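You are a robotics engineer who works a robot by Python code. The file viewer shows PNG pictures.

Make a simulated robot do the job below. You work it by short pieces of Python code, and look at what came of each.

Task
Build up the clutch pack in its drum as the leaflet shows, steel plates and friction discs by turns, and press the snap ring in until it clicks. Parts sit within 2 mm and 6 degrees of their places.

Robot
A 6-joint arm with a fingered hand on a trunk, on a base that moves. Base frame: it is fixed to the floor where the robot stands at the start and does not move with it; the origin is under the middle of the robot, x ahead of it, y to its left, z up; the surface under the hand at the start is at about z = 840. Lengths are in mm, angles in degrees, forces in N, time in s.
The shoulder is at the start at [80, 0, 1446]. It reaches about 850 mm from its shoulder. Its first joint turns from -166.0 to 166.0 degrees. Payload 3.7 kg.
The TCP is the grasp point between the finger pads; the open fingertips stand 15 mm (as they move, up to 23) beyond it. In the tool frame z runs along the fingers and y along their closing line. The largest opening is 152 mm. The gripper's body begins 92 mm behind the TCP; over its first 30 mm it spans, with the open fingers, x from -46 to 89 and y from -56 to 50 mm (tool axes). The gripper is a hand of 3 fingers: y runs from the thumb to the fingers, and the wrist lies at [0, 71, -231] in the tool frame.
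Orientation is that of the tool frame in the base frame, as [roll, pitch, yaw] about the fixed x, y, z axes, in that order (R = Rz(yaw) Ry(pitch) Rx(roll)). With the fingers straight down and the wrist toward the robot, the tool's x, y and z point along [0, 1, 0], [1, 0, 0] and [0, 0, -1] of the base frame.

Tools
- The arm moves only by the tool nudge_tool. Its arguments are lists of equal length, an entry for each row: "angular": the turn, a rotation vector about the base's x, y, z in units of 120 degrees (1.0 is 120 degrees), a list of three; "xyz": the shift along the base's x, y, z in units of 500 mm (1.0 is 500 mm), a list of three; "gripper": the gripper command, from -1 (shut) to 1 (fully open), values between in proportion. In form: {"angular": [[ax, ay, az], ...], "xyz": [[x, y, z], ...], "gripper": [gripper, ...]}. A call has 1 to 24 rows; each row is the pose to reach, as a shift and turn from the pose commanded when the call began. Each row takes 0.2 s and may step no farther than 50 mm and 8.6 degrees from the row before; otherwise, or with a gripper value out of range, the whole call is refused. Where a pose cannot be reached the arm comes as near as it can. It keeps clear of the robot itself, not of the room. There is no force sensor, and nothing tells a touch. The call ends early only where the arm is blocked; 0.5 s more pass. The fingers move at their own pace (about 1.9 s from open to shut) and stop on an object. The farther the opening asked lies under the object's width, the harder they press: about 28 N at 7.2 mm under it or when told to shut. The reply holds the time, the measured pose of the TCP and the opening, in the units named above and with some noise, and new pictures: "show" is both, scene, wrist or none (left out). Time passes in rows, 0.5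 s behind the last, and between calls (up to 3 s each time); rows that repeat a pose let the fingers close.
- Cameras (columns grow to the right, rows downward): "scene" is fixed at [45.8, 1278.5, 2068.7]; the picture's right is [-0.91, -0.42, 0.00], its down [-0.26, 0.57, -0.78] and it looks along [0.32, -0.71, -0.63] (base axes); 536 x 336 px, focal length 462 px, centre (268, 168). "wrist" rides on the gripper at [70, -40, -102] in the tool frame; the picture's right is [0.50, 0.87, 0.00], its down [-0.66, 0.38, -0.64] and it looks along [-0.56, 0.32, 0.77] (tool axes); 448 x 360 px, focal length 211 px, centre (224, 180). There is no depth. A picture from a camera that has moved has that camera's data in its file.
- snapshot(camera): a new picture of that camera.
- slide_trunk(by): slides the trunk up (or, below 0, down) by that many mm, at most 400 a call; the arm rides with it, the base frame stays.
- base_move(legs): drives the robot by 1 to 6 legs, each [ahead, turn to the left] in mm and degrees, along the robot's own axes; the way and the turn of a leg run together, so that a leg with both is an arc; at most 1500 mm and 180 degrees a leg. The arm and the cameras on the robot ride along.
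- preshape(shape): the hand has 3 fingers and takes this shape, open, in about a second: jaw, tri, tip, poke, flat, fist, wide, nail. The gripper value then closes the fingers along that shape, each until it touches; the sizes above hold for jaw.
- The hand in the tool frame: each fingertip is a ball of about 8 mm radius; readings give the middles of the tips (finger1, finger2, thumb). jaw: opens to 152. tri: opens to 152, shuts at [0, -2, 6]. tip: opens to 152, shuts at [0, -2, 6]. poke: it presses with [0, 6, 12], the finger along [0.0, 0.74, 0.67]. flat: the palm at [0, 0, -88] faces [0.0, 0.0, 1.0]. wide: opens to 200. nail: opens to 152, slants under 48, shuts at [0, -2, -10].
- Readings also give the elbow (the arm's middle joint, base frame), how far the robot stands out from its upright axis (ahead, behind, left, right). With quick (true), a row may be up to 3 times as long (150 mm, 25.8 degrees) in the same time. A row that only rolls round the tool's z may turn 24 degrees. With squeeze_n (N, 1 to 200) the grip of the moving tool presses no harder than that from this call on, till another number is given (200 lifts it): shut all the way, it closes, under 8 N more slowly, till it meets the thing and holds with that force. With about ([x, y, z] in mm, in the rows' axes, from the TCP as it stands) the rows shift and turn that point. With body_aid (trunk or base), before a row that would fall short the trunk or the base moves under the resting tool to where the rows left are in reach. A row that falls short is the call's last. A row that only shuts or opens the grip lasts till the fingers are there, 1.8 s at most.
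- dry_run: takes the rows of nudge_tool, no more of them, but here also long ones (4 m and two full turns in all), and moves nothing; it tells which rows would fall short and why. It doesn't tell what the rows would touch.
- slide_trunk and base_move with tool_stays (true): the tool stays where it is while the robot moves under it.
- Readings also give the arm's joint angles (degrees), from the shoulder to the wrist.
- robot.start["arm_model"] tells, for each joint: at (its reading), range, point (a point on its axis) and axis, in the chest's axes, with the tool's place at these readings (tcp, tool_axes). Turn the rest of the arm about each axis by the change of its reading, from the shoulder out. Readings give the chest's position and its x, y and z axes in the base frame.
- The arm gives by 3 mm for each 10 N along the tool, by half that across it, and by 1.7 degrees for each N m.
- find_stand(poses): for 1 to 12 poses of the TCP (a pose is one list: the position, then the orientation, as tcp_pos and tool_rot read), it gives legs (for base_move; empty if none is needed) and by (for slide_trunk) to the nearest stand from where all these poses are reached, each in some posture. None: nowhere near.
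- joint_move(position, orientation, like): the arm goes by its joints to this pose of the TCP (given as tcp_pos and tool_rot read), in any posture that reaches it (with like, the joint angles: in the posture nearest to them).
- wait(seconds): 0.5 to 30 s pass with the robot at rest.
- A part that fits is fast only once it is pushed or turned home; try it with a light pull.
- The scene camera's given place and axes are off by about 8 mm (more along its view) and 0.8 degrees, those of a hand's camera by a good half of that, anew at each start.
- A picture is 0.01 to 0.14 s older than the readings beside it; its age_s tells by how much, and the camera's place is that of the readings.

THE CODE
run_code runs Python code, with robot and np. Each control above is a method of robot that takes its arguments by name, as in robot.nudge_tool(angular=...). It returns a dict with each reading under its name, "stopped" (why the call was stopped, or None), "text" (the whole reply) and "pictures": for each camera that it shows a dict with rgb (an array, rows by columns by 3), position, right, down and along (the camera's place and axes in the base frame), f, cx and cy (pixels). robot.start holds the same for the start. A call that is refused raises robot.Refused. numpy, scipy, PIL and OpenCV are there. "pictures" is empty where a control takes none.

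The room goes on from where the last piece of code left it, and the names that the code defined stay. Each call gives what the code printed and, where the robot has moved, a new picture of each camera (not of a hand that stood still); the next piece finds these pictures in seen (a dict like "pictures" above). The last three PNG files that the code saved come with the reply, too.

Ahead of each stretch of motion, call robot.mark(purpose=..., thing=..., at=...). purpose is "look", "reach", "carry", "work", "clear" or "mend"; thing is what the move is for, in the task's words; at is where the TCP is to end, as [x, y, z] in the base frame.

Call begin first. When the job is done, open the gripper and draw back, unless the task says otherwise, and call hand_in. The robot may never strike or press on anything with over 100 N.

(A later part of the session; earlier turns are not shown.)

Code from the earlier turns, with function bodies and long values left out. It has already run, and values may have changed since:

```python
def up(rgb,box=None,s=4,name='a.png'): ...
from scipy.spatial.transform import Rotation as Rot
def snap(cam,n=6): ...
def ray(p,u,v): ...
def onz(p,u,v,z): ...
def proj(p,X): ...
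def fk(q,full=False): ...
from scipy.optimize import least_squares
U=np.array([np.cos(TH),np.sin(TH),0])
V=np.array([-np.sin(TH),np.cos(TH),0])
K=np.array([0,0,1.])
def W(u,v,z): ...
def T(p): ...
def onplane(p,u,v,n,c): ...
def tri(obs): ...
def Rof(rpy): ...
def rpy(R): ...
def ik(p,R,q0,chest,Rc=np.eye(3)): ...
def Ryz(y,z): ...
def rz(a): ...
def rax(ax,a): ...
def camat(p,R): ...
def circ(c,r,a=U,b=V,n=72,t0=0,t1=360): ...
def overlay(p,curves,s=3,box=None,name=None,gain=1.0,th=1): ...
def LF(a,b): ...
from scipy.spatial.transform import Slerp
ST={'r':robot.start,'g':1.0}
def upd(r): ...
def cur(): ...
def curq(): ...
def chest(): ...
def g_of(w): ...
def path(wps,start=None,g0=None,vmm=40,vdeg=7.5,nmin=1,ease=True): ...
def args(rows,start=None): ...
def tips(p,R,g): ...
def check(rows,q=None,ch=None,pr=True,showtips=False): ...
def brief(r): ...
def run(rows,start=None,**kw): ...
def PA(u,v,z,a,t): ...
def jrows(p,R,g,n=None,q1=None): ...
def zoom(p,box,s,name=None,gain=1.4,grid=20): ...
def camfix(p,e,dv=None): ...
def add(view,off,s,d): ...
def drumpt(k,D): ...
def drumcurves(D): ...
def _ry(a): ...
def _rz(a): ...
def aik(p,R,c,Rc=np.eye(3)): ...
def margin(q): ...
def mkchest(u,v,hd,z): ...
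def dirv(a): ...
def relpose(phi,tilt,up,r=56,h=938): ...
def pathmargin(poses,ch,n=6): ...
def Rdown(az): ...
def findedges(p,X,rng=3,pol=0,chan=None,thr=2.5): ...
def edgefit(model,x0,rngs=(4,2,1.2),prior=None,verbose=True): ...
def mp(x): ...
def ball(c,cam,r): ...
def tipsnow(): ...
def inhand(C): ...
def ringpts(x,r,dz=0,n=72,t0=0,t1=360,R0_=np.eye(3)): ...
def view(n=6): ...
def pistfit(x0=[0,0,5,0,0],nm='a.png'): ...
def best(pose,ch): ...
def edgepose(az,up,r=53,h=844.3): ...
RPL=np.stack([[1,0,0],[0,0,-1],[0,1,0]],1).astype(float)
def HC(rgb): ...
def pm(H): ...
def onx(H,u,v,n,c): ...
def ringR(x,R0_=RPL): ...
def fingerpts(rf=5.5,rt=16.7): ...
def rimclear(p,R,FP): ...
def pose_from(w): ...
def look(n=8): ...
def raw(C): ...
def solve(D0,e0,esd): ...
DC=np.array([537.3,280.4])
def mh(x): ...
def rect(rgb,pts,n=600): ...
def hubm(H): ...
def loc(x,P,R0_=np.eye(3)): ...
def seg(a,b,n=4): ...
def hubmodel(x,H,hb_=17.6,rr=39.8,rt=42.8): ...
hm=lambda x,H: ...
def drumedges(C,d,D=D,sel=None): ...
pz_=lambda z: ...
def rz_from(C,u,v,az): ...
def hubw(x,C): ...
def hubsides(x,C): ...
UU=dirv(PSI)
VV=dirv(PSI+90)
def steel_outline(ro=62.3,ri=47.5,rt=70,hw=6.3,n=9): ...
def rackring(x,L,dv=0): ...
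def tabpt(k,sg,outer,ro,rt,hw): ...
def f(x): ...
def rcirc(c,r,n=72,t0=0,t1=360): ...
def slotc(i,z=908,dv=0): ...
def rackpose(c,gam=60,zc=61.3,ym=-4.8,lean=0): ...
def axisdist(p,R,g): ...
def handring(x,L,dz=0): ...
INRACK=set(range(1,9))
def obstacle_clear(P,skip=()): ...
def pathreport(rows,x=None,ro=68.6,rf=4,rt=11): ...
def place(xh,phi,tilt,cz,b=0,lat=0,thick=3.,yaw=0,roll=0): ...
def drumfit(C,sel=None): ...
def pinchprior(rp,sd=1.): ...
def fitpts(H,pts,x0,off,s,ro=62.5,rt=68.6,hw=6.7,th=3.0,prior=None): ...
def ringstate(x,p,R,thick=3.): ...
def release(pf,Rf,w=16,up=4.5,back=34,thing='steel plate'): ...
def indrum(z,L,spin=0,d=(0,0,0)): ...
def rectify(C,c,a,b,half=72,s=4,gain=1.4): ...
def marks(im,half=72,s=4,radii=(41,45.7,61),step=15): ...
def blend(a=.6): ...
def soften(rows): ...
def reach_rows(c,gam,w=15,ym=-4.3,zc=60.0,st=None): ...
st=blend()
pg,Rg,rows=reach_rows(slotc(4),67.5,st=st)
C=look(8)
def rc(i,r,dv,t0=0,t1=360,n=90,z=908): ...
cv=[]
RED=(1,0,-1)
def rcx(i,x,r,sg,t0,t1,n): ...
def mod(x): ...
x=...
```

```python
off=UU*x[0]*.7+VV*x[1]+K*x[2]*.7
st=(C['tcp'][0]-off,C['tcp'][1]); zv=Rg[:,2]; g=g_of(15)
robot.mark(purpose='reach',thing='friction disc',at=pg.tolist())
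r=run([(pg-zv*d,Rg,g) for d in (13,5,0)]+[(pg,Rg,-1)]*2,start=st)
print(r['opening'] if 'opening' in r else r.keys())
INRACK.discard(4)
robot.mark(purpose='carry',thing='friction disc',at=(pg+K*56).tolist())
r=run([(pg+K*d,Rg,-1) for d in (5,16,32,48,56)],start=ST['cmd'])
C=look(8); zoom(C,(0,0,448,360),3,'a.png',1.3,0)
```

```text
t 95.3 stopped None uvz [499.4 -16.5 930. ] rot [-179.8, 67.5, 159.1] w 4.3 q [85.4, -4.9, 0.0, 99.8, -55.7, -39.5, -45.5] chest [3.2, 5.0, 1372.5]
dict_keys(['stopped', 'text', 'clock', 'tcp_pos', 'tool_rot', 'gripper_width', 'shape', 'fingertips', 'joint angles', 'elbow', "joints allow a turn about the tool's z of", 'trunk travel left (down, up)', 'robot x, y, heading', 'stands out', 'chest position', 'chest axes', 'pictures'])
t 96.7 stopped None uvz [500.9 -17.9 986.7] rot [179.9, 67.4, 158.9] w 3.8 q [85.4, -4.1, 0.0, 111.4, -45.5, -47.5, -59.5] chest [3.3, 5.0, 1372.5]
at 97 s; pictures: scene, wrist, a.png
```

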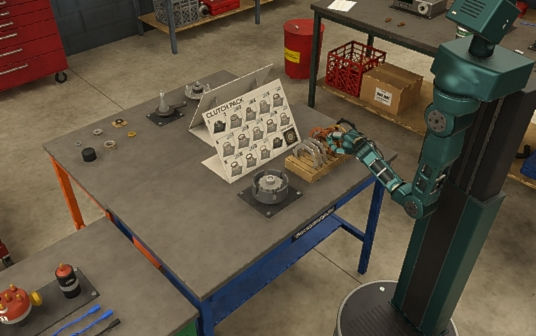

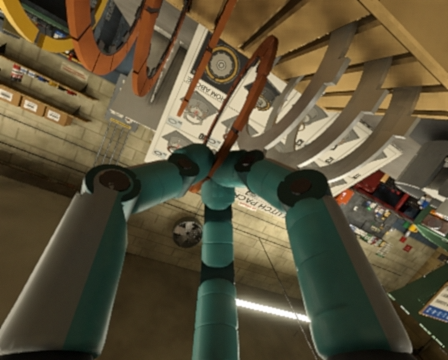

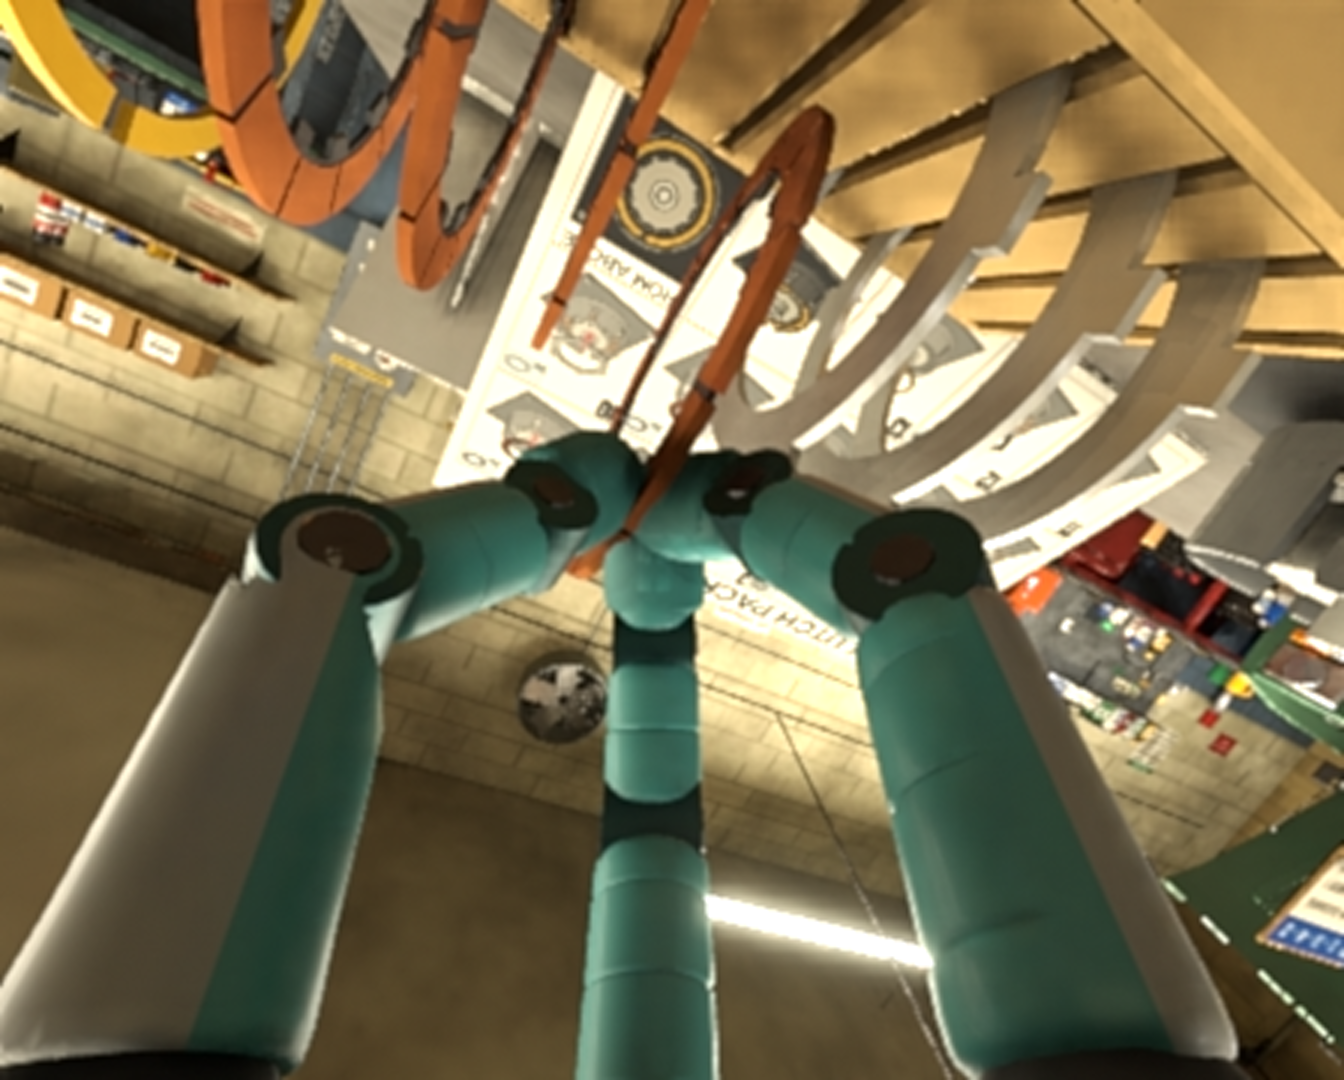

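```python
H=HC(C['rgb'])
def fr_curves(x,th=3.,ro=61,ri=47):
    cv=[(ringpts(x,ro,0,R0_=RPL),(0,255,0)),(ringpts(x,ro,th,R0_=RPL),(0,160,255)),(ringpts(x,ri,0,R0_=RPL),(0,255,0))]
    for a in range(0,360,30):
        e=np.array([np.cos(np.radians(a)),np.sin(np.radians(a)),0])
        cv.append((loc(x,np.array([e*ri,e*ro,e*ro+K*th]),RPL),(255,255,0)))
    return cv
x0=[0,-5.8,60,0,0,0]
overlay(H,fr_curves(x0),6,(170,20,300,210),'a.png',1.3); zoom(H,(170,20,300,210),6,'b.png',1.6,0);
```

```text
at 97 s; pictures: a.png, b.png
```

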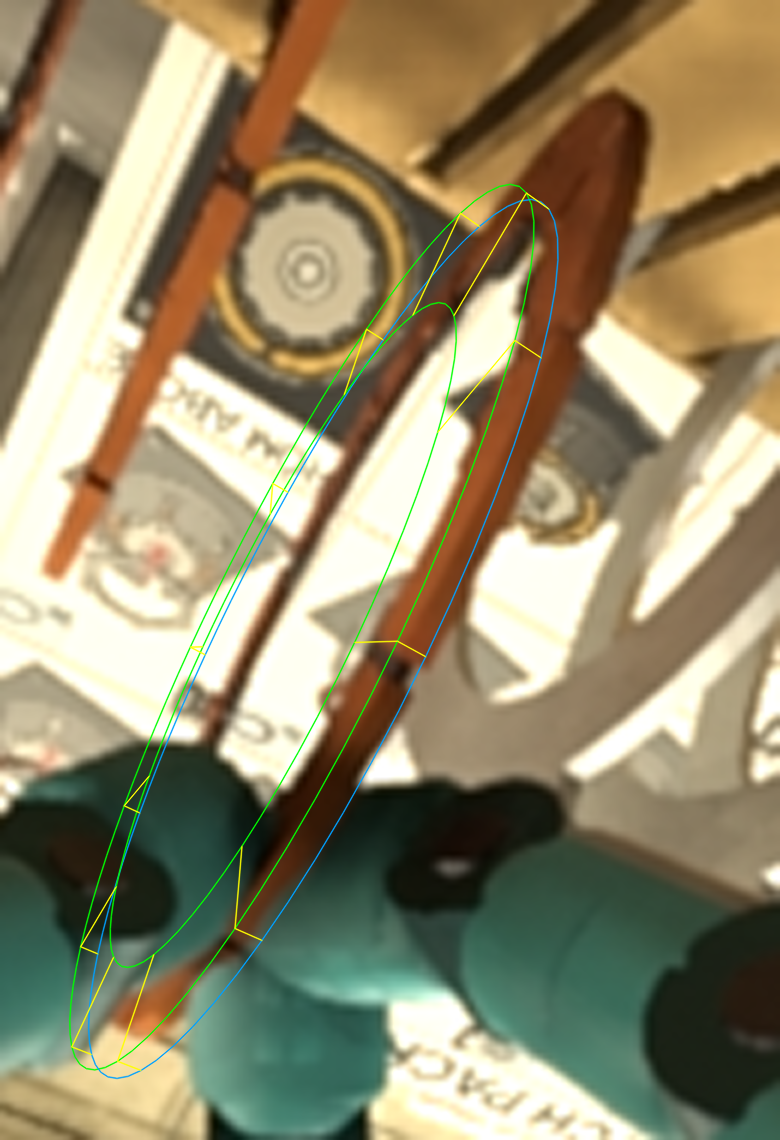

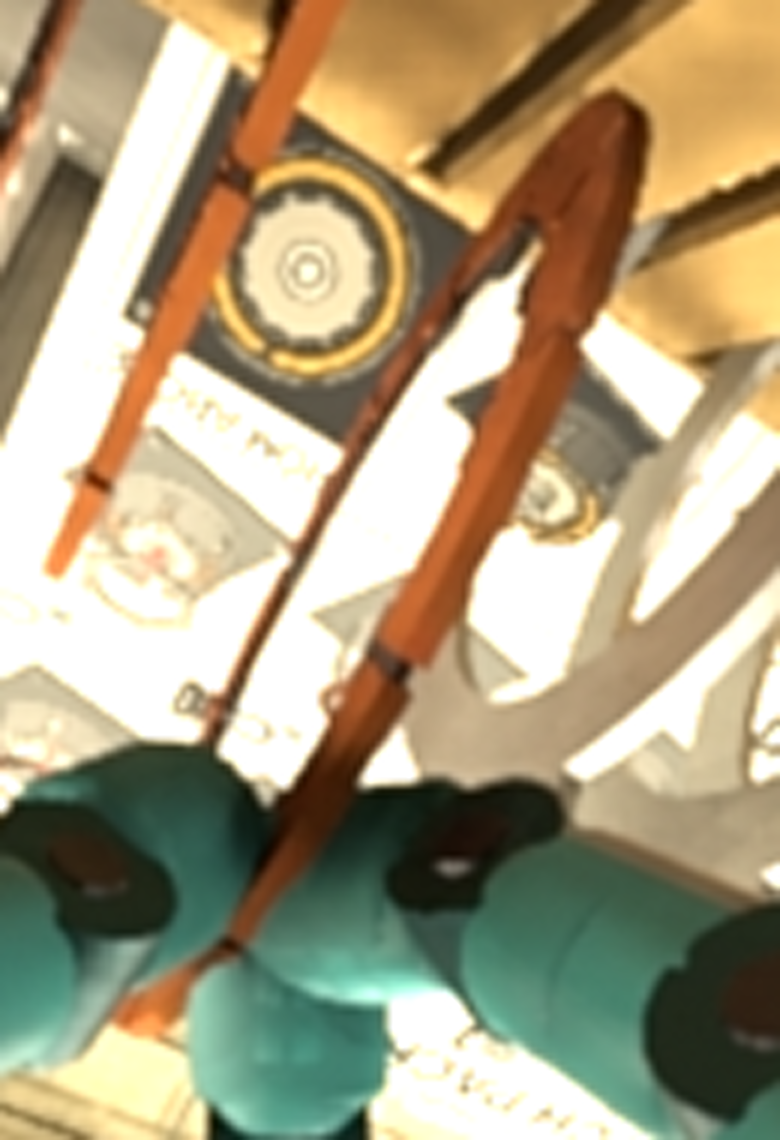

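```python
def gpt(a,r,dz): return np.array([r*np.cos(np.radians(a)),r*np.sin(np.radians(a)),dz])
def silfit(H,grooves,sil,x0,off,s,prior,th=3.,ro=61,ri=47,pr=True):
    """grooves: (angle,r,dz,px,py); sil: (r,dz,t0,t1,px,py) points lying on that arc"""
    def f(x):
        r=[]
        for a,rr,dz,px,py in grooves: r+=list(proj(H,loc(x,gpt(a,rr,dz),RPL))-[off[0]+px/s,off[1]+py/s])
        for rr,dz,t0,t1,px,py in sil:
            P=proj(H,ringpts(x,rr,dz,200,t0,t1,R0_=RPL)); q=np.array([off[0]+px/s,off[1]+py/s]); i=np.clip(np.linalg.norm(P-q,axis=1).argmin(),1,len(P)-2)
            t=P[i+1]-P[i-1]; t/=np.linalg.norm(t); d=q-P[i]; r.append(t[0]*d[1]-t[1]*d[0])
        return np.r_[np.array(r)/.4,prior(x)]
    s_=least_squares(f,x0,loss='soft_l1',diff_step=None)
    if pr: print(s_.x.round(2),'sd',np.sqrt(np.diag(np.linalg.pinv(s_.jac.T@s_.jac))).round(2),'\n',(s_.fun*.4).round(1))
    return s_.x
xf=silfit(H,[(90,61,1.5,232,945),(60,61,1.5,393,663),(30,61,1.5,567,340)],
  [(61,0,-60,30,610,90),(61,0,-90,0,525,175),(61,0,-120,-30,385,365),(61,0,-120,-60,270,580),(61,3,0,60,648,150),(61,3,0,60,615,270),(61,3,20,70,500,520),(47,3,-120,-30,300,572)],[6,2,59,-8,0,5],(170,20),6,pinchprior(55.5,1.5))
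overlay(H,fr_curves(xf),6,(170,20,300,210),'a.png',1.3);
```

```text
[11.93 -3.42 58.47 -4.12  0.58 12.45] sd [0.22 0.36 1.36 0.28 0.35 0.43] 
 [-1.1 -1.5  0.5  2.4  0.2 -0.1 -0.1  1.  -0.7  0.2 -0.3 -0.2  0.3 -0.5
 -0.1  0.5]
at 97 s; pictures: a.png
```

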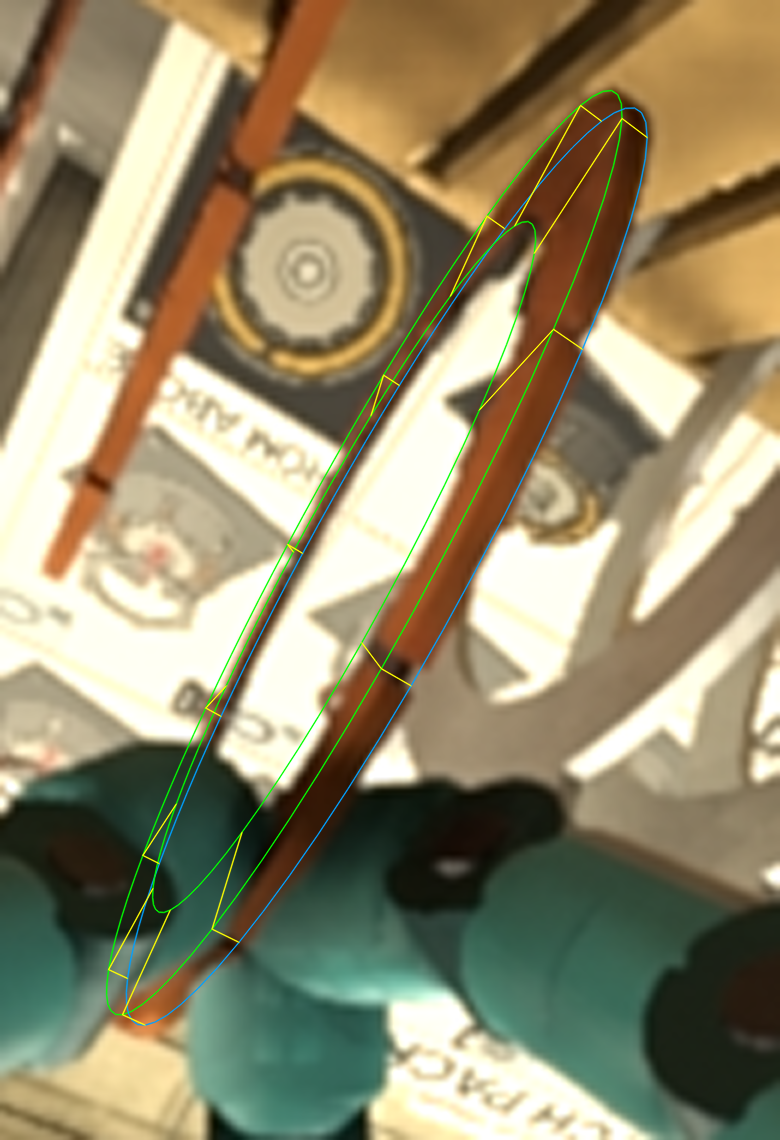

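```python
xp=np.array([12,4.5,57.3,-12.5,0,12.4])
def carry_rows(xp,st,wps,phi=182,tilt=27,cz=922,b=3.8,up=24,vmm=36,vdeg=7):
    pf,Rf=place(xp,phi,tilt,cz,b); sl=Slerp([0,1],Rot.from_matrix([st[1],Rf]))
    wp=[(W(*p),sl(s).as_matrix(),-1) for p,s in wps]+[(pf+K*up,Rf,-1)]
    return pf,Rf,soften(path(wp,start=st,vmm=vmm,vdeg=vdeg))
st=blend()
pf,Rf,rows=carry_rows(xp,st,[((492,-15,1030),.1),((485,15,1052),.35),((482,110,1040),.65),((485,225,1000),.92)])
print(T(pf),len(rows)); pathreport(rows,xp,ro=62); print(rimclear(pf,Rf,fingerpts(4,11)))
print([round(obstacle_clear(p+ringpts(xf,62,1.5,R0_=RPL)@R.T)['rings']) for p,R,g in rows])
```

```text
[486.31171328 278.02821044 942.43129889] 15
[ 496.  -17. 1012.] [ 86.  -5. 116. -44. -47. -66.] 0.0  ring {'rings': 4, 'box': 34, 'drum': 214} fingers {'rings': 38, 'box': 99, 'drum': 223}
[ 491.  -13. 1034.] [ 86.  -6. 120. -45. -43. -71.] 0.0  ring {'rings': 3, 'box': 57, 'drum': 216} fingers {'rings': 56, 'box': 120, 'drum': 230}
[ 489.   -5. 1045.] [ 86.  -7. 120. -48. -38. -73.] 0.0  ring {'rings': 2, 'box': 68, 'drum': 213} fingers {'rings': 64, 'box': 129, 'drum': 230}
[ 487.    5. 1051.] [ 85.  -9. 120. -53. -32. -73.] 0.0  ring {'rings': 0, 'box': 77, 'drum': 207} fingers {'rings': 69, 'box': 134, 'drum': 227}
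[ 484.   19. 1052.] [ 84. -10. 120. -61. -26. -69.] 0.0  ring {'rings': 0, 'box': 82, 'drum': 195} fingers {'rings': 71, 'box': 135, 'drum': 218}
[ 483.   39. 1050.] [ 81. -11. 118. -75. -22. -61.] 0.0  ring {'rings': 0, 'box': 84, 'drum': 176} fingers {'rings': 70, 'box': 133, 'drum': 201}
[ 482.   66. 1047.] [ 77. -12. 116. -93. -21. -49.] 0.0  ring {'rings': 0, 'box': 86, 'drum': 151} fingers {'rings': 67, 'box': 130, 'drum': 178}
[ 482.   96. 1042.] [  72.  -12.  113. -109.  -22.  -38.] 0.0  ring {'rings': 0, 'box': 87, 'drum': 124} fingers {'rings': 65, 'box': 125, 'drum': 154}
[ 482.  126. 1037.] [  68.  -12.  110. -123.  -23.  -31.] 0.0  ring {'rings': 5, 'box': 86, 'drum': 99} fingers {'rings': 70, 'box': 120, 'drum': 131}
[ 483.  161. 1026.] [  63.  -11.  106. -133.  -26.  -27.] 0.0  ring {'rings': 34, 'box': 83, 'drum': 73} fingers {'rings': 83, 'box': 113, 'drum': 106}
[ 484.  197. 1013.] [  58.   -9.  101. -142.  -30.  -25.] 0.0  ring {'rings': 67, 'box': 87, 'drum': 48} fingers {'rings': 100, 'box': 112, 'drum': 81}
[485. 231. 997.] [  54.   -7.   95. -149.  -33.  -24.] 0.0  ring {'rings': 100, 'box': 99, 'drum': 29} fingers {'rings': 120, 'box': 117, 'drum': 57}
[486. 262. 978.] [  49.   -4.   88. -151.  -37.  -25.] 0.0  ring {'rings': 132, 'box': 113, 'drum': 11} fingers {'rings': 143, 'box': 125, 'drum': 35}
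[486. 274. 969.] [  48.   -3.   85. -152.  -39.  -25.] 0.0  ring {'rings': 144, 'box': 120, 'drum': 3} fingers {'rings': 152, 'box': 130, 'drum': 27}
[486. 278. 966.] [  47.   -3.   83. -153.  -40.  -26.] 0.0  ring {'rings': 147, 'box': 123, 'drum': 0} fingers {'rings': 155, 'box': 132, 'drum': 24}
0.37121932398372337
[21, 20, 18, 14, 9, 1, 6, 8, 7, 33, 66, 99, 132, 144, 148]
at 97 s; pictures: none, as the robot has not moved
```

```python
pf,Rf,rows=carry_rows(xp,st,[((492,-13,1040),.06),((480,12,1072),.3),((474,100,1062),.68),((482,222,1015),.95)],up=29)
print(T(pf),len(rows)); pathreport(rows,xp,ro=62)
print([round(obstacle_clear(p+ringpts(xf,62,1.5,R0_=RPL)@R.T)['rings']) for p,R,g in rows])
print([m['range'] for m in robot.start['arm_model']['joints']] if 'joints' in robot.start['arm_model'] else robot.start['arm_model'])
```

```text
[486.31171328 278.02821044 942.43129889] 17
[ 497.  -17. 1013.] [ 86.  -4. 117. -43. -50. -65.] 0.0  ring {'rings': 3, 'box': 34, 'drum': 212} fingers {'rings': 37, 'box': 99, 'drum': 222}
[ 492.  -12. 1042.] [ 85.  -4. 122. -42. -51. -71.] 0.0  ring {'rings': 2, 'box': 63, 'drum': 213} fingers {'rings': 62, 'box': 128, 'drum': 232}
[ 488.   -6. 1057.] [ 85.  -6. 124. -43. -46. -75.] 0.0  ring {'rings': 3, 'box': 80, 'drum': 215} fingers {'rings': 76, 'box': 142, 'drum': 236}
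[ 484.    2. 1068.] [ 84.  -7. 125. -46. -41. -78.] 0.0  ring {'rings': 6, 'box': 92, 'drum': 214} fingers {'rings': 86, 'box': 153, 'drum': 237}
[ 480.   12. 1072.] [ 84.  -9. 125. -49. -35. -78.] 0.0  ring {'rings': 8, 'box': 99, 'drum': 208} fingers {'rings': 91, 'box': 156, 'drum': 234}
[ 477.   24. 1072.] [ 83. -11. 124. -56. -28. -76.] 0.0  ring {'rings': 10, 'box': 102, 'drum': 198} fingers {'rings': 92, 'box': 155, 'drum': 227}
[ 475.   40. 1070.] [ 81. -12. 123. -66. -23. -71.] 0.0  ring {'rings': 13, 'box': 105, 'drum': 185} fingers {'rings': 91, 'box': 154, 'drum': 215}
[ 474.   58. 1068.] [ 79. -13. 121. -80. -19. -62.] 0.0  ring {'rings': 15, 'box': 107, 'drum': 168} fingers {'rings': 89, 'box': 152, 'drum': 200}
[ 474.   79. 1065.] [ 76. -13. 119. -97. -17. -50.] 0.0  ring {'rings': 17, 'box': 109, 'drum': 150} fingers {'rings': 86, 'box': 149, 'drum': 183}
[ 474.  102. 1062.] [  74.  -14.  117. -115.  -16.  -37.] 0.0  ring {'rings': 18, 'box': 111, 'drum': 132} fingers {'rings': 86, 'box': 146, 'drum': 166}
[ 475.  132. 1054.] [  69.  -13.  114. -130.  -18.  -28.] 0.0  ring {'rings': 24, 'box': 108, 'drum': 108} fingers {'rings': 88, 'box': 139, 'drum': 143}
[ 478.  168. 1040.] [  63.  -12.  109. -140.  -22.  -25.] 0.0  ring {'rings': 46, 'box': 103, 'drum': 81} fingers {'rings': 98, 'box': 130, 'drum': 116}
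[ 481.  205. 1024.] [  58.  -10.  104. -148.  -26.  -23.] 0.0  ring {'rings': 76, 'box': 105, 'drum': 58} fingers {'rings': 111, 'box': 126, 'drum': 90}
[ 483.  236. 1006.] [  54.   -8.   97. -151.  -30.  -24.] 0.0  ring {'rings': 106, 'box': 112, 'drum': 39} fingers {'rings': 127, 'box': 127, 'drum': 66}
[485. 265. 984.] [  49.   -5.   89. -151.  -36.  -26.] 0.0  ring {'rings': 134, 'box': 119, 'drum': 17} fingers {'rings': 146, 'box': 131, 'drum': 42}
[486. 275. 975.] [  48.   -3.   86. -152.  -38.  -26.] 0.0  ring {'rings': 144, 'box': 123, 'drum': 8} fingers {'rings': 153, 'box': 133, 'drum': 32}
[486. 278. 971.] [  47.   -3.   85. -152.  -39.  -26.] 0.0  ring {'rings': 147, 'box': 125, 'drum': 5} fingers {'rings': 156, 'box': 134, 'drum': 29}
[20, 19, 19, 20, 20, 19, 19, 24, 26, 30, 31, 48, 77, 106, 134, 144, 148]
{'at': [4.48, 50.1, 0.0, 25.15, -3.19, -115.18, -4.75], 'range': [[-164.0, 164.0], [-66.0, 124.0], [0.0, 0.0], [2.0, 147.0], [-164.0, 164.0], [-115.0, 55.0], [-172.0, 172.0]], 'point': [[80.0, 0.5, 98.3], [80.0, 0.4, 0.1], [158.4, -5.7, -65.6], [363.5, -21.8, -192.0], [435.3, -27.5, -247.2], [606.9, -40.9, -292.5], [561.9, -41.0, -346.0]], 'axis': [[0.0, -0.0003, -1.0], [-0.0781, -0.9969, 0.0003], [0.0, 0.0, 0.0], [-0.0781, -0.9969, 0.0003], [0.9641, -0.0756, -0.2545], [-0.0638, -0.9965, 0.0542], [-0.6434, -0.0004, -0.7656]], 'slides': [False, False, False, False, False, False, False], 'tcp': [536.0, -41.1, -523.0], 'tool_axes': [[0.0004, 1.0, -0.0009], [1.0, -0.0004, -0.0008], [-0.0008, -0.0009, -1.0]]}
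at 97 s; pictures: none, as the robot has not moved
```

```python
robot.mark(purpose='carry',thing='friction disc',at=pf.tolist()); r=run(rows,start=st)
C=look(10); H=HC(C['rgb']); zoom(C,(0,0,448,360),3,'a.png',1.3,0)
overlay(H,fr_curves(xp),6,(170,10,310,210),'b.png',1.3);
```

```text
t 100.5 stopped None uvz [485.1 277.9 970.6] rot [-104.4, 4.6, -98.5] w 3.8 q [47.4, -3.2, 0.0, 85.2, -152.1, -38.3, -25.8] chest [3.1, 5.0, 1372.5]
at 101 s; pictures: scene, wrist, a.png, b.png
```

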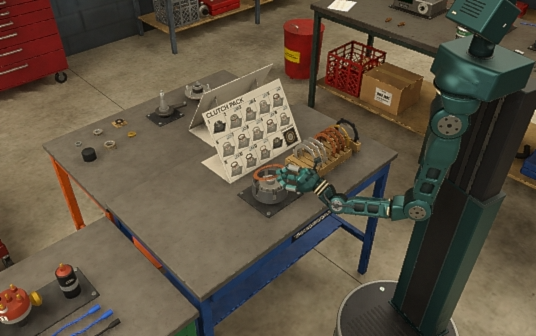

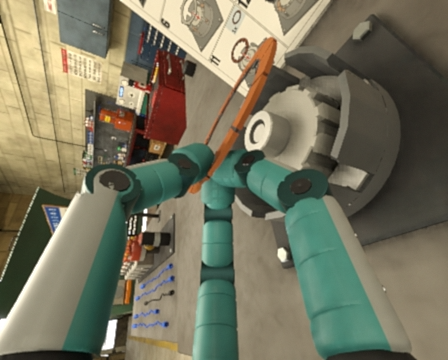

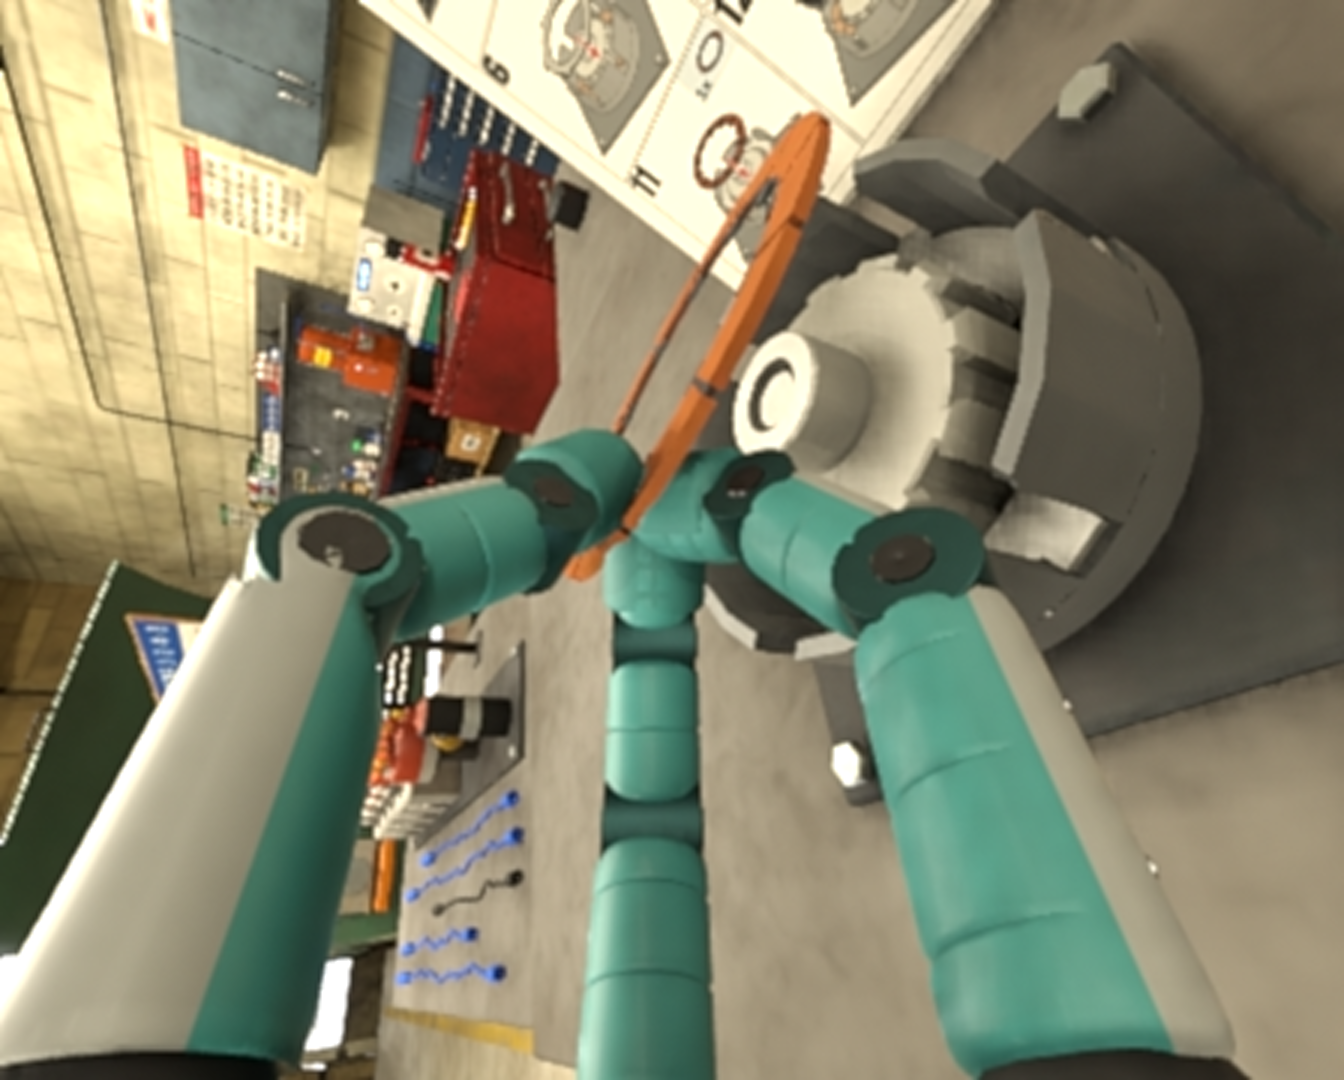

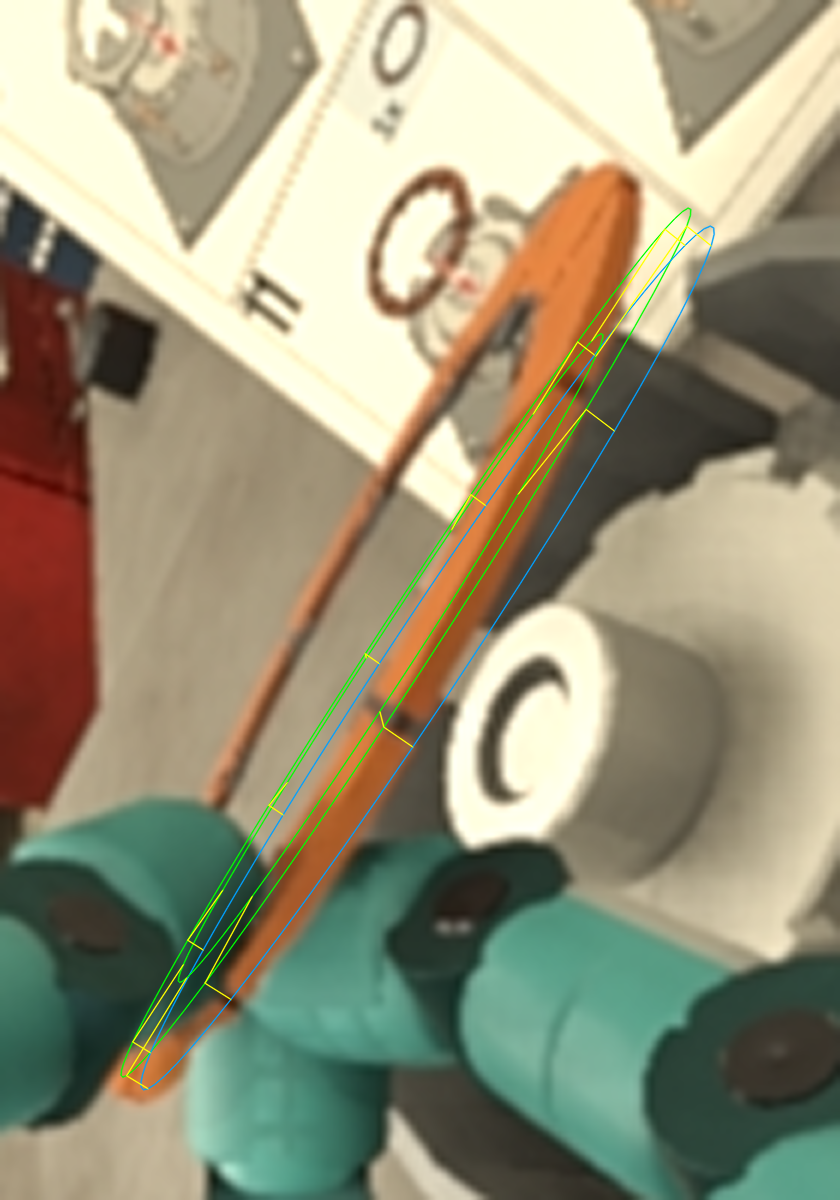

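```python
xf2=silfit(H,[(90,61,1.5,228,1000),(60,61,1.5,398,722),(30,61,1.5,573,385),(0,61,1.5,627,178)],
  [(61,0,-60,30,605,165),(61,0,-90,0,520,250),(61,0,-120,-30,385,460),(61,0,-120,-60,285,640),(61,3,0,60,640,210),(61,3,0,60,605,345),(61,3,20,70,500,570),(61,3,90,170,150,1100)],xf,(170,10),6,pinchprior(55.5,1.5))
def fr_edges(H,x,th=3.,ro=61,ri=47):
    P=lambda r,dz,a,b,n: ringpts(x,r,dz,n,a,b,R0_=RPL)
    return [(H,P(ro,0,-110,-5,40),0,RED),(H,P(ro,th,3,55,30),0,RED),(H,P(ro,th,63,70,5),0,RED),(H,P(ri,0,20,65,20),0,RED)]
def gres(H,x,G,off,s): return np.concatenate([proj(H,loc(x,gpt(a,r_,dz),RPL))-[off[0]+px/s,off[1]+py/s] for a,r_,dz,px,py in G])
G=[(90,61,1.5,228,1000),(60,61,1.5,398,722),(30,61,1.5,573,385),(0,61,1.5,627,178)]
xf3=edgefit(lambda x:fr_edges(H,x),xf2,rngs=(2,1.2),prior=lambda x:np.r_[gres(H,x,G,(170,10),6)/.3,pinchprior(55.5,1.5)(x)])
print(gres(H,xf3,G,(170,10),6).round(1))
overlay(H,fr_curves(xf3),6,(170,10,310,210),'b.png',1.3)
d=drumfit(C); print('drum',d.round(2))
```

```text
[10.87 -2.78 56.28 -5.3   1.34  9.63] sd [0.24 0.21 0.56 0.14 0.22 0.35] 
 [-0.1 -0.3  0.3  0.1 -0.8 -0.1  0.3  2.1  0.3  0.   0.  -0.   0.2 -0.4
  0.2  0.1 -0.7  0.6]
fit [10.68 -2.62 57.22 -4.73  1.07  9.45] sd [0.11 0.28 1.16 0.07 0.1  0.41] n [41, 31, 6, 21] mad 0.16
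[ 1.1 -0.8  1.6 -0.  -0.   0.3  0.4  2.7]
drum [ 0.38 -0.75 -1.32]
at 101 s; pictures: b.png
```

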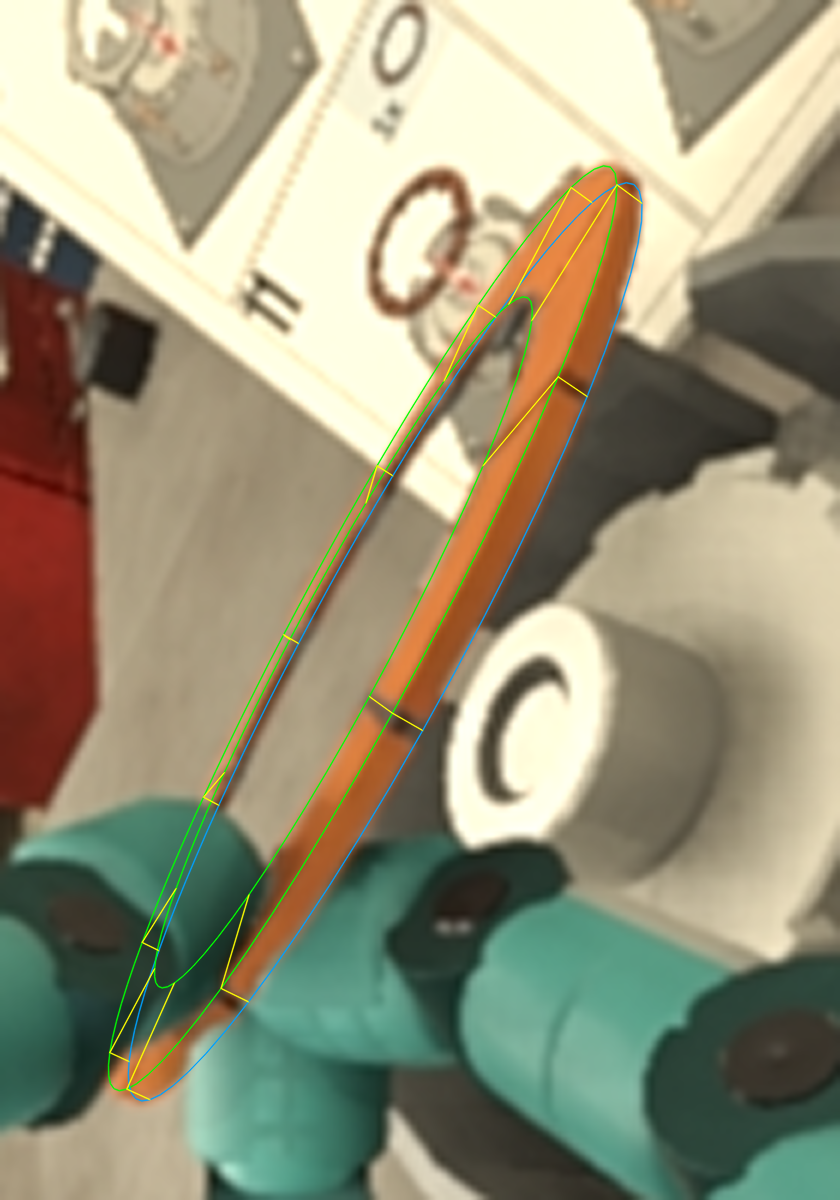

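```python
def hubcurves(d,ang=17,ztop=908.7):
    c=W(DC[0]+d[0],DC[1]+d[1],ztop+d[2]); cv=[circ(c,41,U,V,72),circ(c+K*19.8,18,U,V,48)]
    for k in range(12):
        e=dirv(ang+30*k); s=np.cross(K,e)
        cv.append((np.array([c+e*41-s*3.7,c+e*43.7-s*3.7,c+e*43.7+s*3.7,c+e*41+s*3.7]),(255,0,0)))
    return cv
overlay(C,hubcurves(d)+[m[1] for m in drumedges(C,d)],7,(230,40,400,220),'a.png',1.3); zoom(C,(230,40,400,220),7,'b.png',1.3,0)
for ro in (60.5,61,61.5,62,62.5):
    G=[(90,ro,1.5,228,1000),(60,ro,1.5,398,722),(30,ro,1.5,573,385),(0,ro,1.5,627,178)]
    x_=edgefit(lambda x:fr_edges(H,x,ro=ro),xf2,rngs=(2,1.2),prior=lambda x:np.r_[gres(H,x,G,(170,10),6)/.3,pinchprior(55.5,1.5)(x)]); print(ro,gres(H,x_,G,(170,10),6).round(1))
```

```text
fit [11.12 -3.19 54.88 -4.8   1.02  9.11] sd [0.11 0.15 0.54 0.05 0.1  0.24] n [41, 31, 6, 21] mad 0.14
60.5 [ 0.7 -0.2  1.5  0.1 -0.   0.1  0.4  2.6]
fit [10.68 -2.62 57.22 -4.73  1.07  9.45] sd [0.11 0.28 1.16 0.07 0.1  0.41] n [41, 31, 6, 21] mad 0.16
61 [ 1.1 -0.8  1.6 -0.  -0.   0.3  0.4  2.7]
fit [10.2  -2.16 59.12 -4.68  1.1   9.65] sd [0.11 0.25 1.03 0.07 0.1  0.4 ] n [41, 31, 5, 21] mad 0.16
61.5 [ 1.4 -1.1  1.7 -0.1 -0.1  0.4  0.4  2.7]
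fit [ 9.51 -1.95 59.72 -4.65  1.18  9.24] sd [0.12 0.27 1.13 0.07 0.11 0.42] n [39, 31, 6, 21] mad 0.19
62 [ 1.4 -0.7  1.8 -0.  -0.1  0.3  0.2  2.8]
fit [ 8.9  -1.82 60.32 -4.65  1.15  8.94] sd [0.12 0.21 0.82 0.06 0.11 0.32] n [38, 31, 6, 21] mad 0.23
62.5 [ 1.3 -0.3  1.8  0.  -0.   0.2  0.1  2.9]
at 101 s; pictures: a.png, b.png
```

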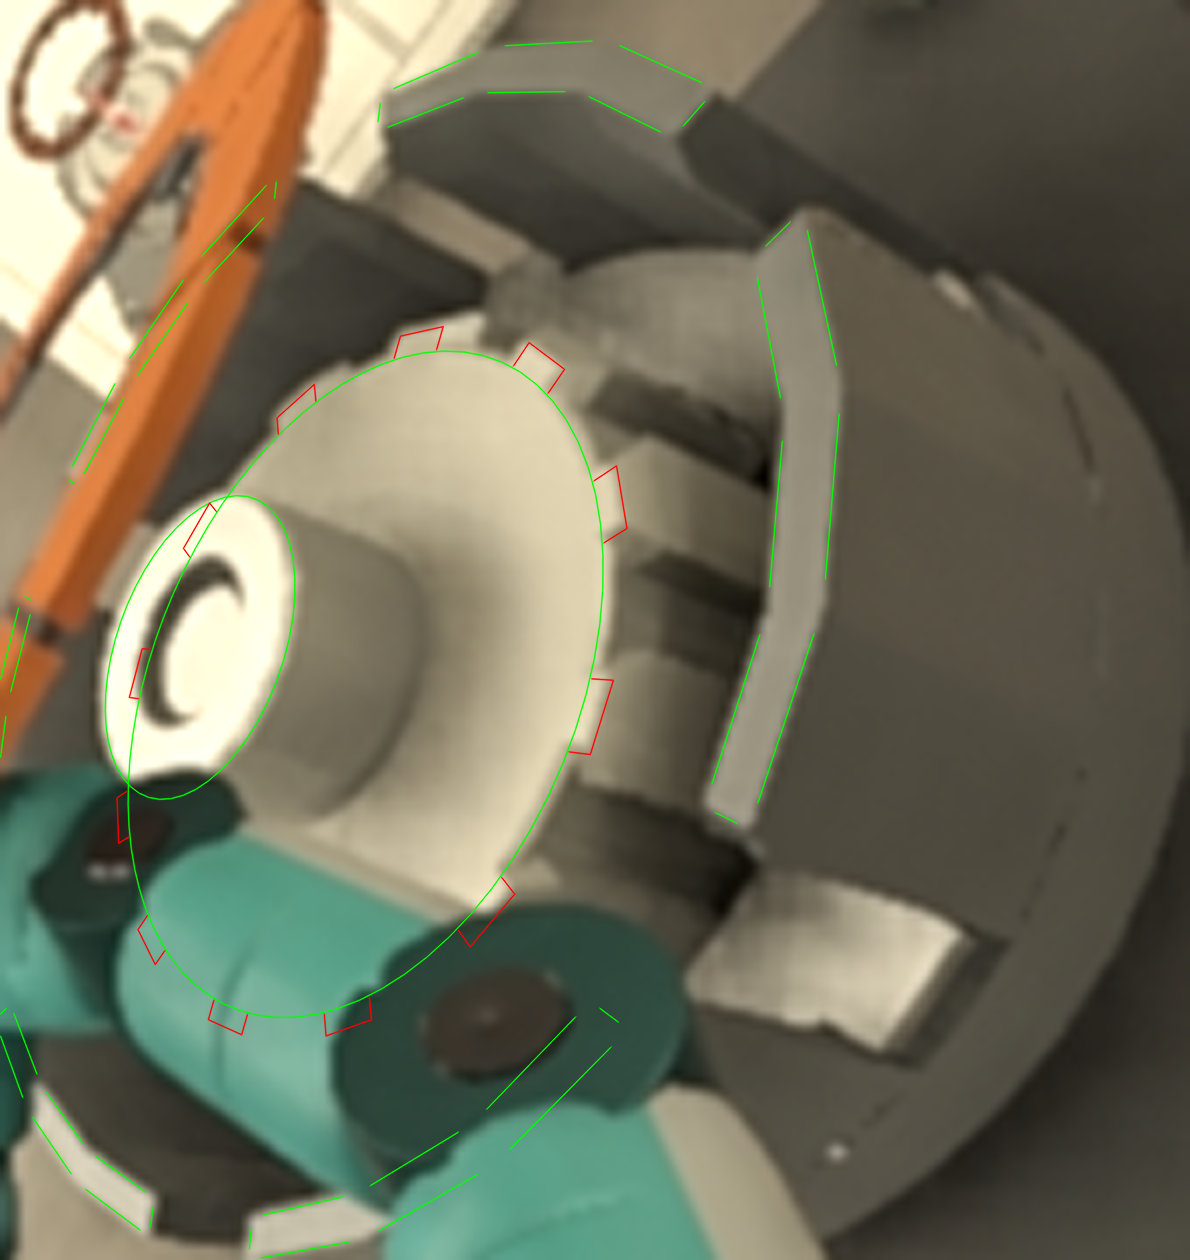

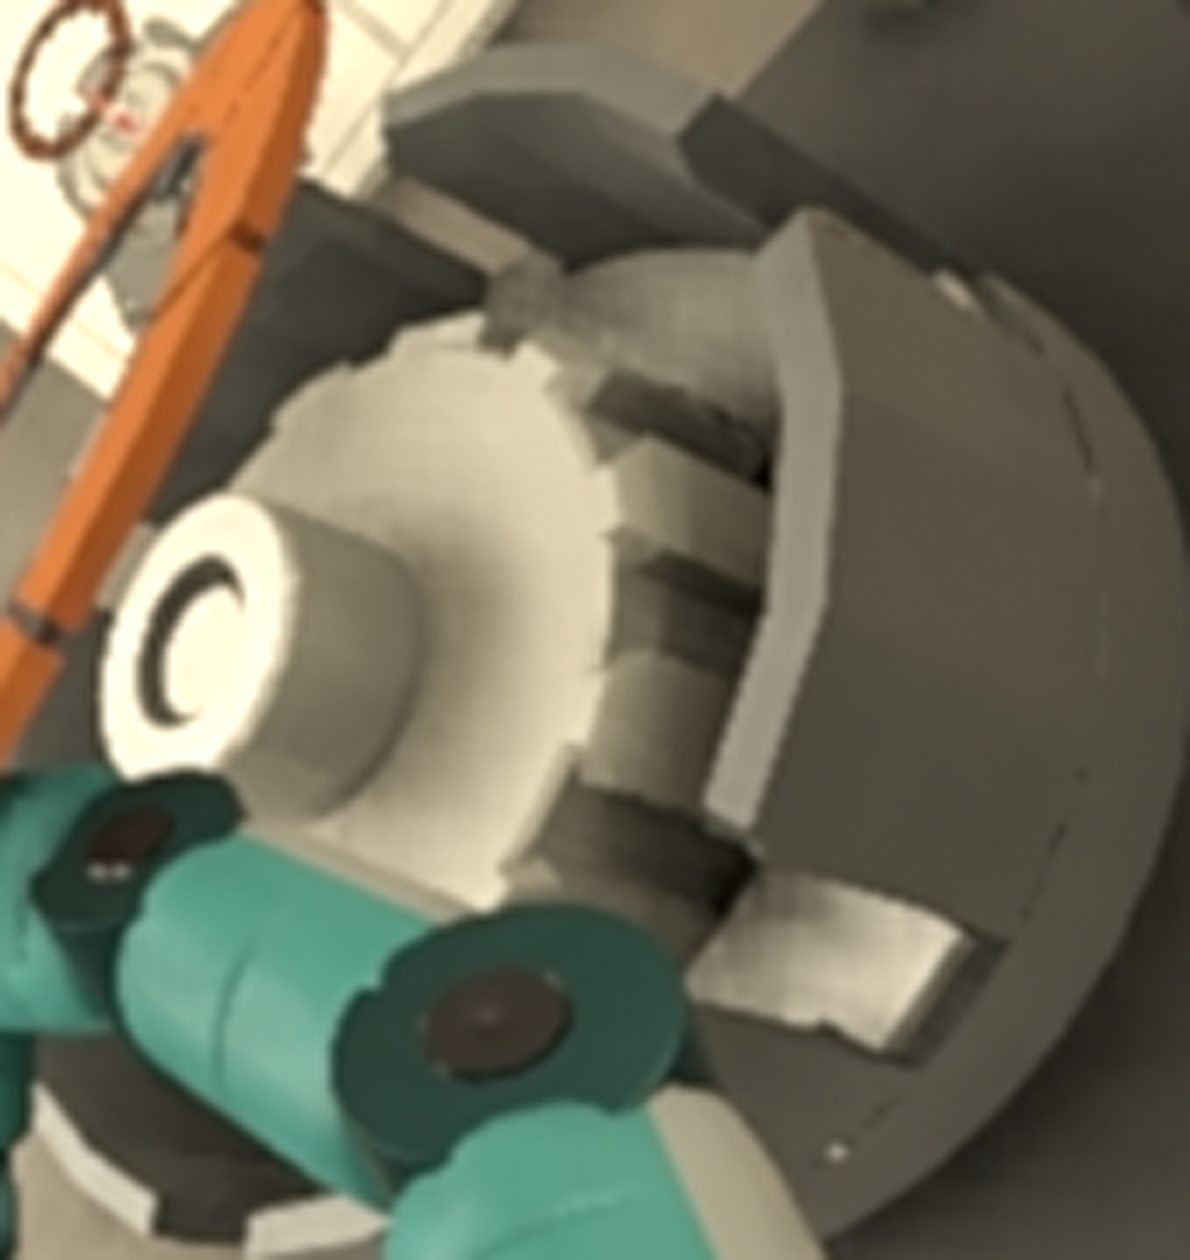

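```python
xf=np.array([10.8,-2.7,56.7,-4.8,1.1,9.4])
FP=fingerpts(4,11)
for tilt in (20,24,27,30):
    for b in (4.5,6):
        for cz in (916,918,920,922,924):
            p_,R_=place(xf,182,tilt,cz,b); c_=rimclear(p_,R_,FP)
            if c_>1.: print(tilt,b,cz,T(p_).round(1),round(c_,1),'far edge z',round(cz-61*np.sin(np.radians(tilt)),1),'far tooth',round(42*np.cos(np.radians(tilt))+b,1),round(cz-42*np.sin(np.radians(tilt)),1),best((p_,R_),chest())); break
ringstate(xf,*C['tcp'])
```

```text
24 4.5 924 [487.1 280.2 941.9] 1.2 far edge z 899.2 far tooth 42.9 906.9 (22, [45, -1, 81, -142, -40, -35])
24 6 924 [488.6 280.2 941.9] 1.2 far edge z 899.2 far tooth 44.4 906.9 (21, [45, -1, 81, -143, -39, -35])
27 4.5 922 [488.1 280.2 942.8] 2.9 far edge z 894.3 far tooth 41.9 902.9 (28, [45, -2, 85, -136, -35, -41])
27 6 922 [489.6 280.3 942.8] 2.9 far edge z 894.3 far tooth 43.4 902.9 (27, [45, -2, 84, -137, -35, -41])
30 4.5 918 [489.2 280.2 941.6] 2.5 far edge z 887.5 far tooth 40.9 897.0 (34, [45, -2, 87, -130, -31, -47])
30 6 918 [490.7 280.3 941.6] 2.5 far edge z 887.5 far tooth 42.4 897.0 (34, [45, -2, 87, -130, -31, -47])
centre [3.600e+00 9.000e-01 9.567e+02] tilt 19.6 toward 3.0 y az 185.4
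at 101 s; pictures: none, as the robot has not moved
```

```python
pf,Rf=place(xf,182,26.5,921.8,5.5); print(T(pf),rimclear(pf,Rf,FP))
st=(C['tcp'][0]-(U*d[0]+V*d[1]+K*d[2]),C['tcp'][1])
sl=Slerp([0,1],Rot.from_matrix([st[1],Rf])); h0=(st[0]-pf)[2]; dxy=(st[0]-pf)*[1,1,0]; print(h0,dxy)
rows=[(pf+K*h+dxy*(1-s),sl(s).as_matrix(),-1) for h,s in ((24,.45),(17,.9),(9,1),(3,1),(0,1))]
robot.mark(purpose='carry',thing='friction disc',at=pf.tolist()); r=run(rows,start=st)
C1=look(8); H1=HC(C1['rgb']); d1=drumfit(C1); print(d1.round(2)); ringstate(xf,C1['tcp'][0]-(U*d1[0]+V*d1[1]+K*d1[2]),C1['tcp'][1])
overlay(H1,fr_curves(xf),6,(170,10,350,210),'b.png',1.3); zoom(C1,(170,10,350,210),6,'a.png',1.3,0);
```

```text
[488.88611346 280.22970513 942.10968046] 2.0543761916485437
29.52133635059056 [-4.59974701 -0.07251534  0.        ]
t 102.0 stopped None uvz [485.4 278.7 946.1] rot [-110.5, 4.9, -102.0] w 4.5 q [44.9, -1.9, 0.0, 83.8, -139.0, -36.5, -38.3] chest [0.9, 6.3, 1372.7]
[-0.06 -1.49 -0.6 ]
centre [1.900e+00 1.000e-01 9.271e+02] tilt 25.6 toward 1.7 y az 182.1
at 102 s; pictures: scene, wrist, b.png, a.png
```

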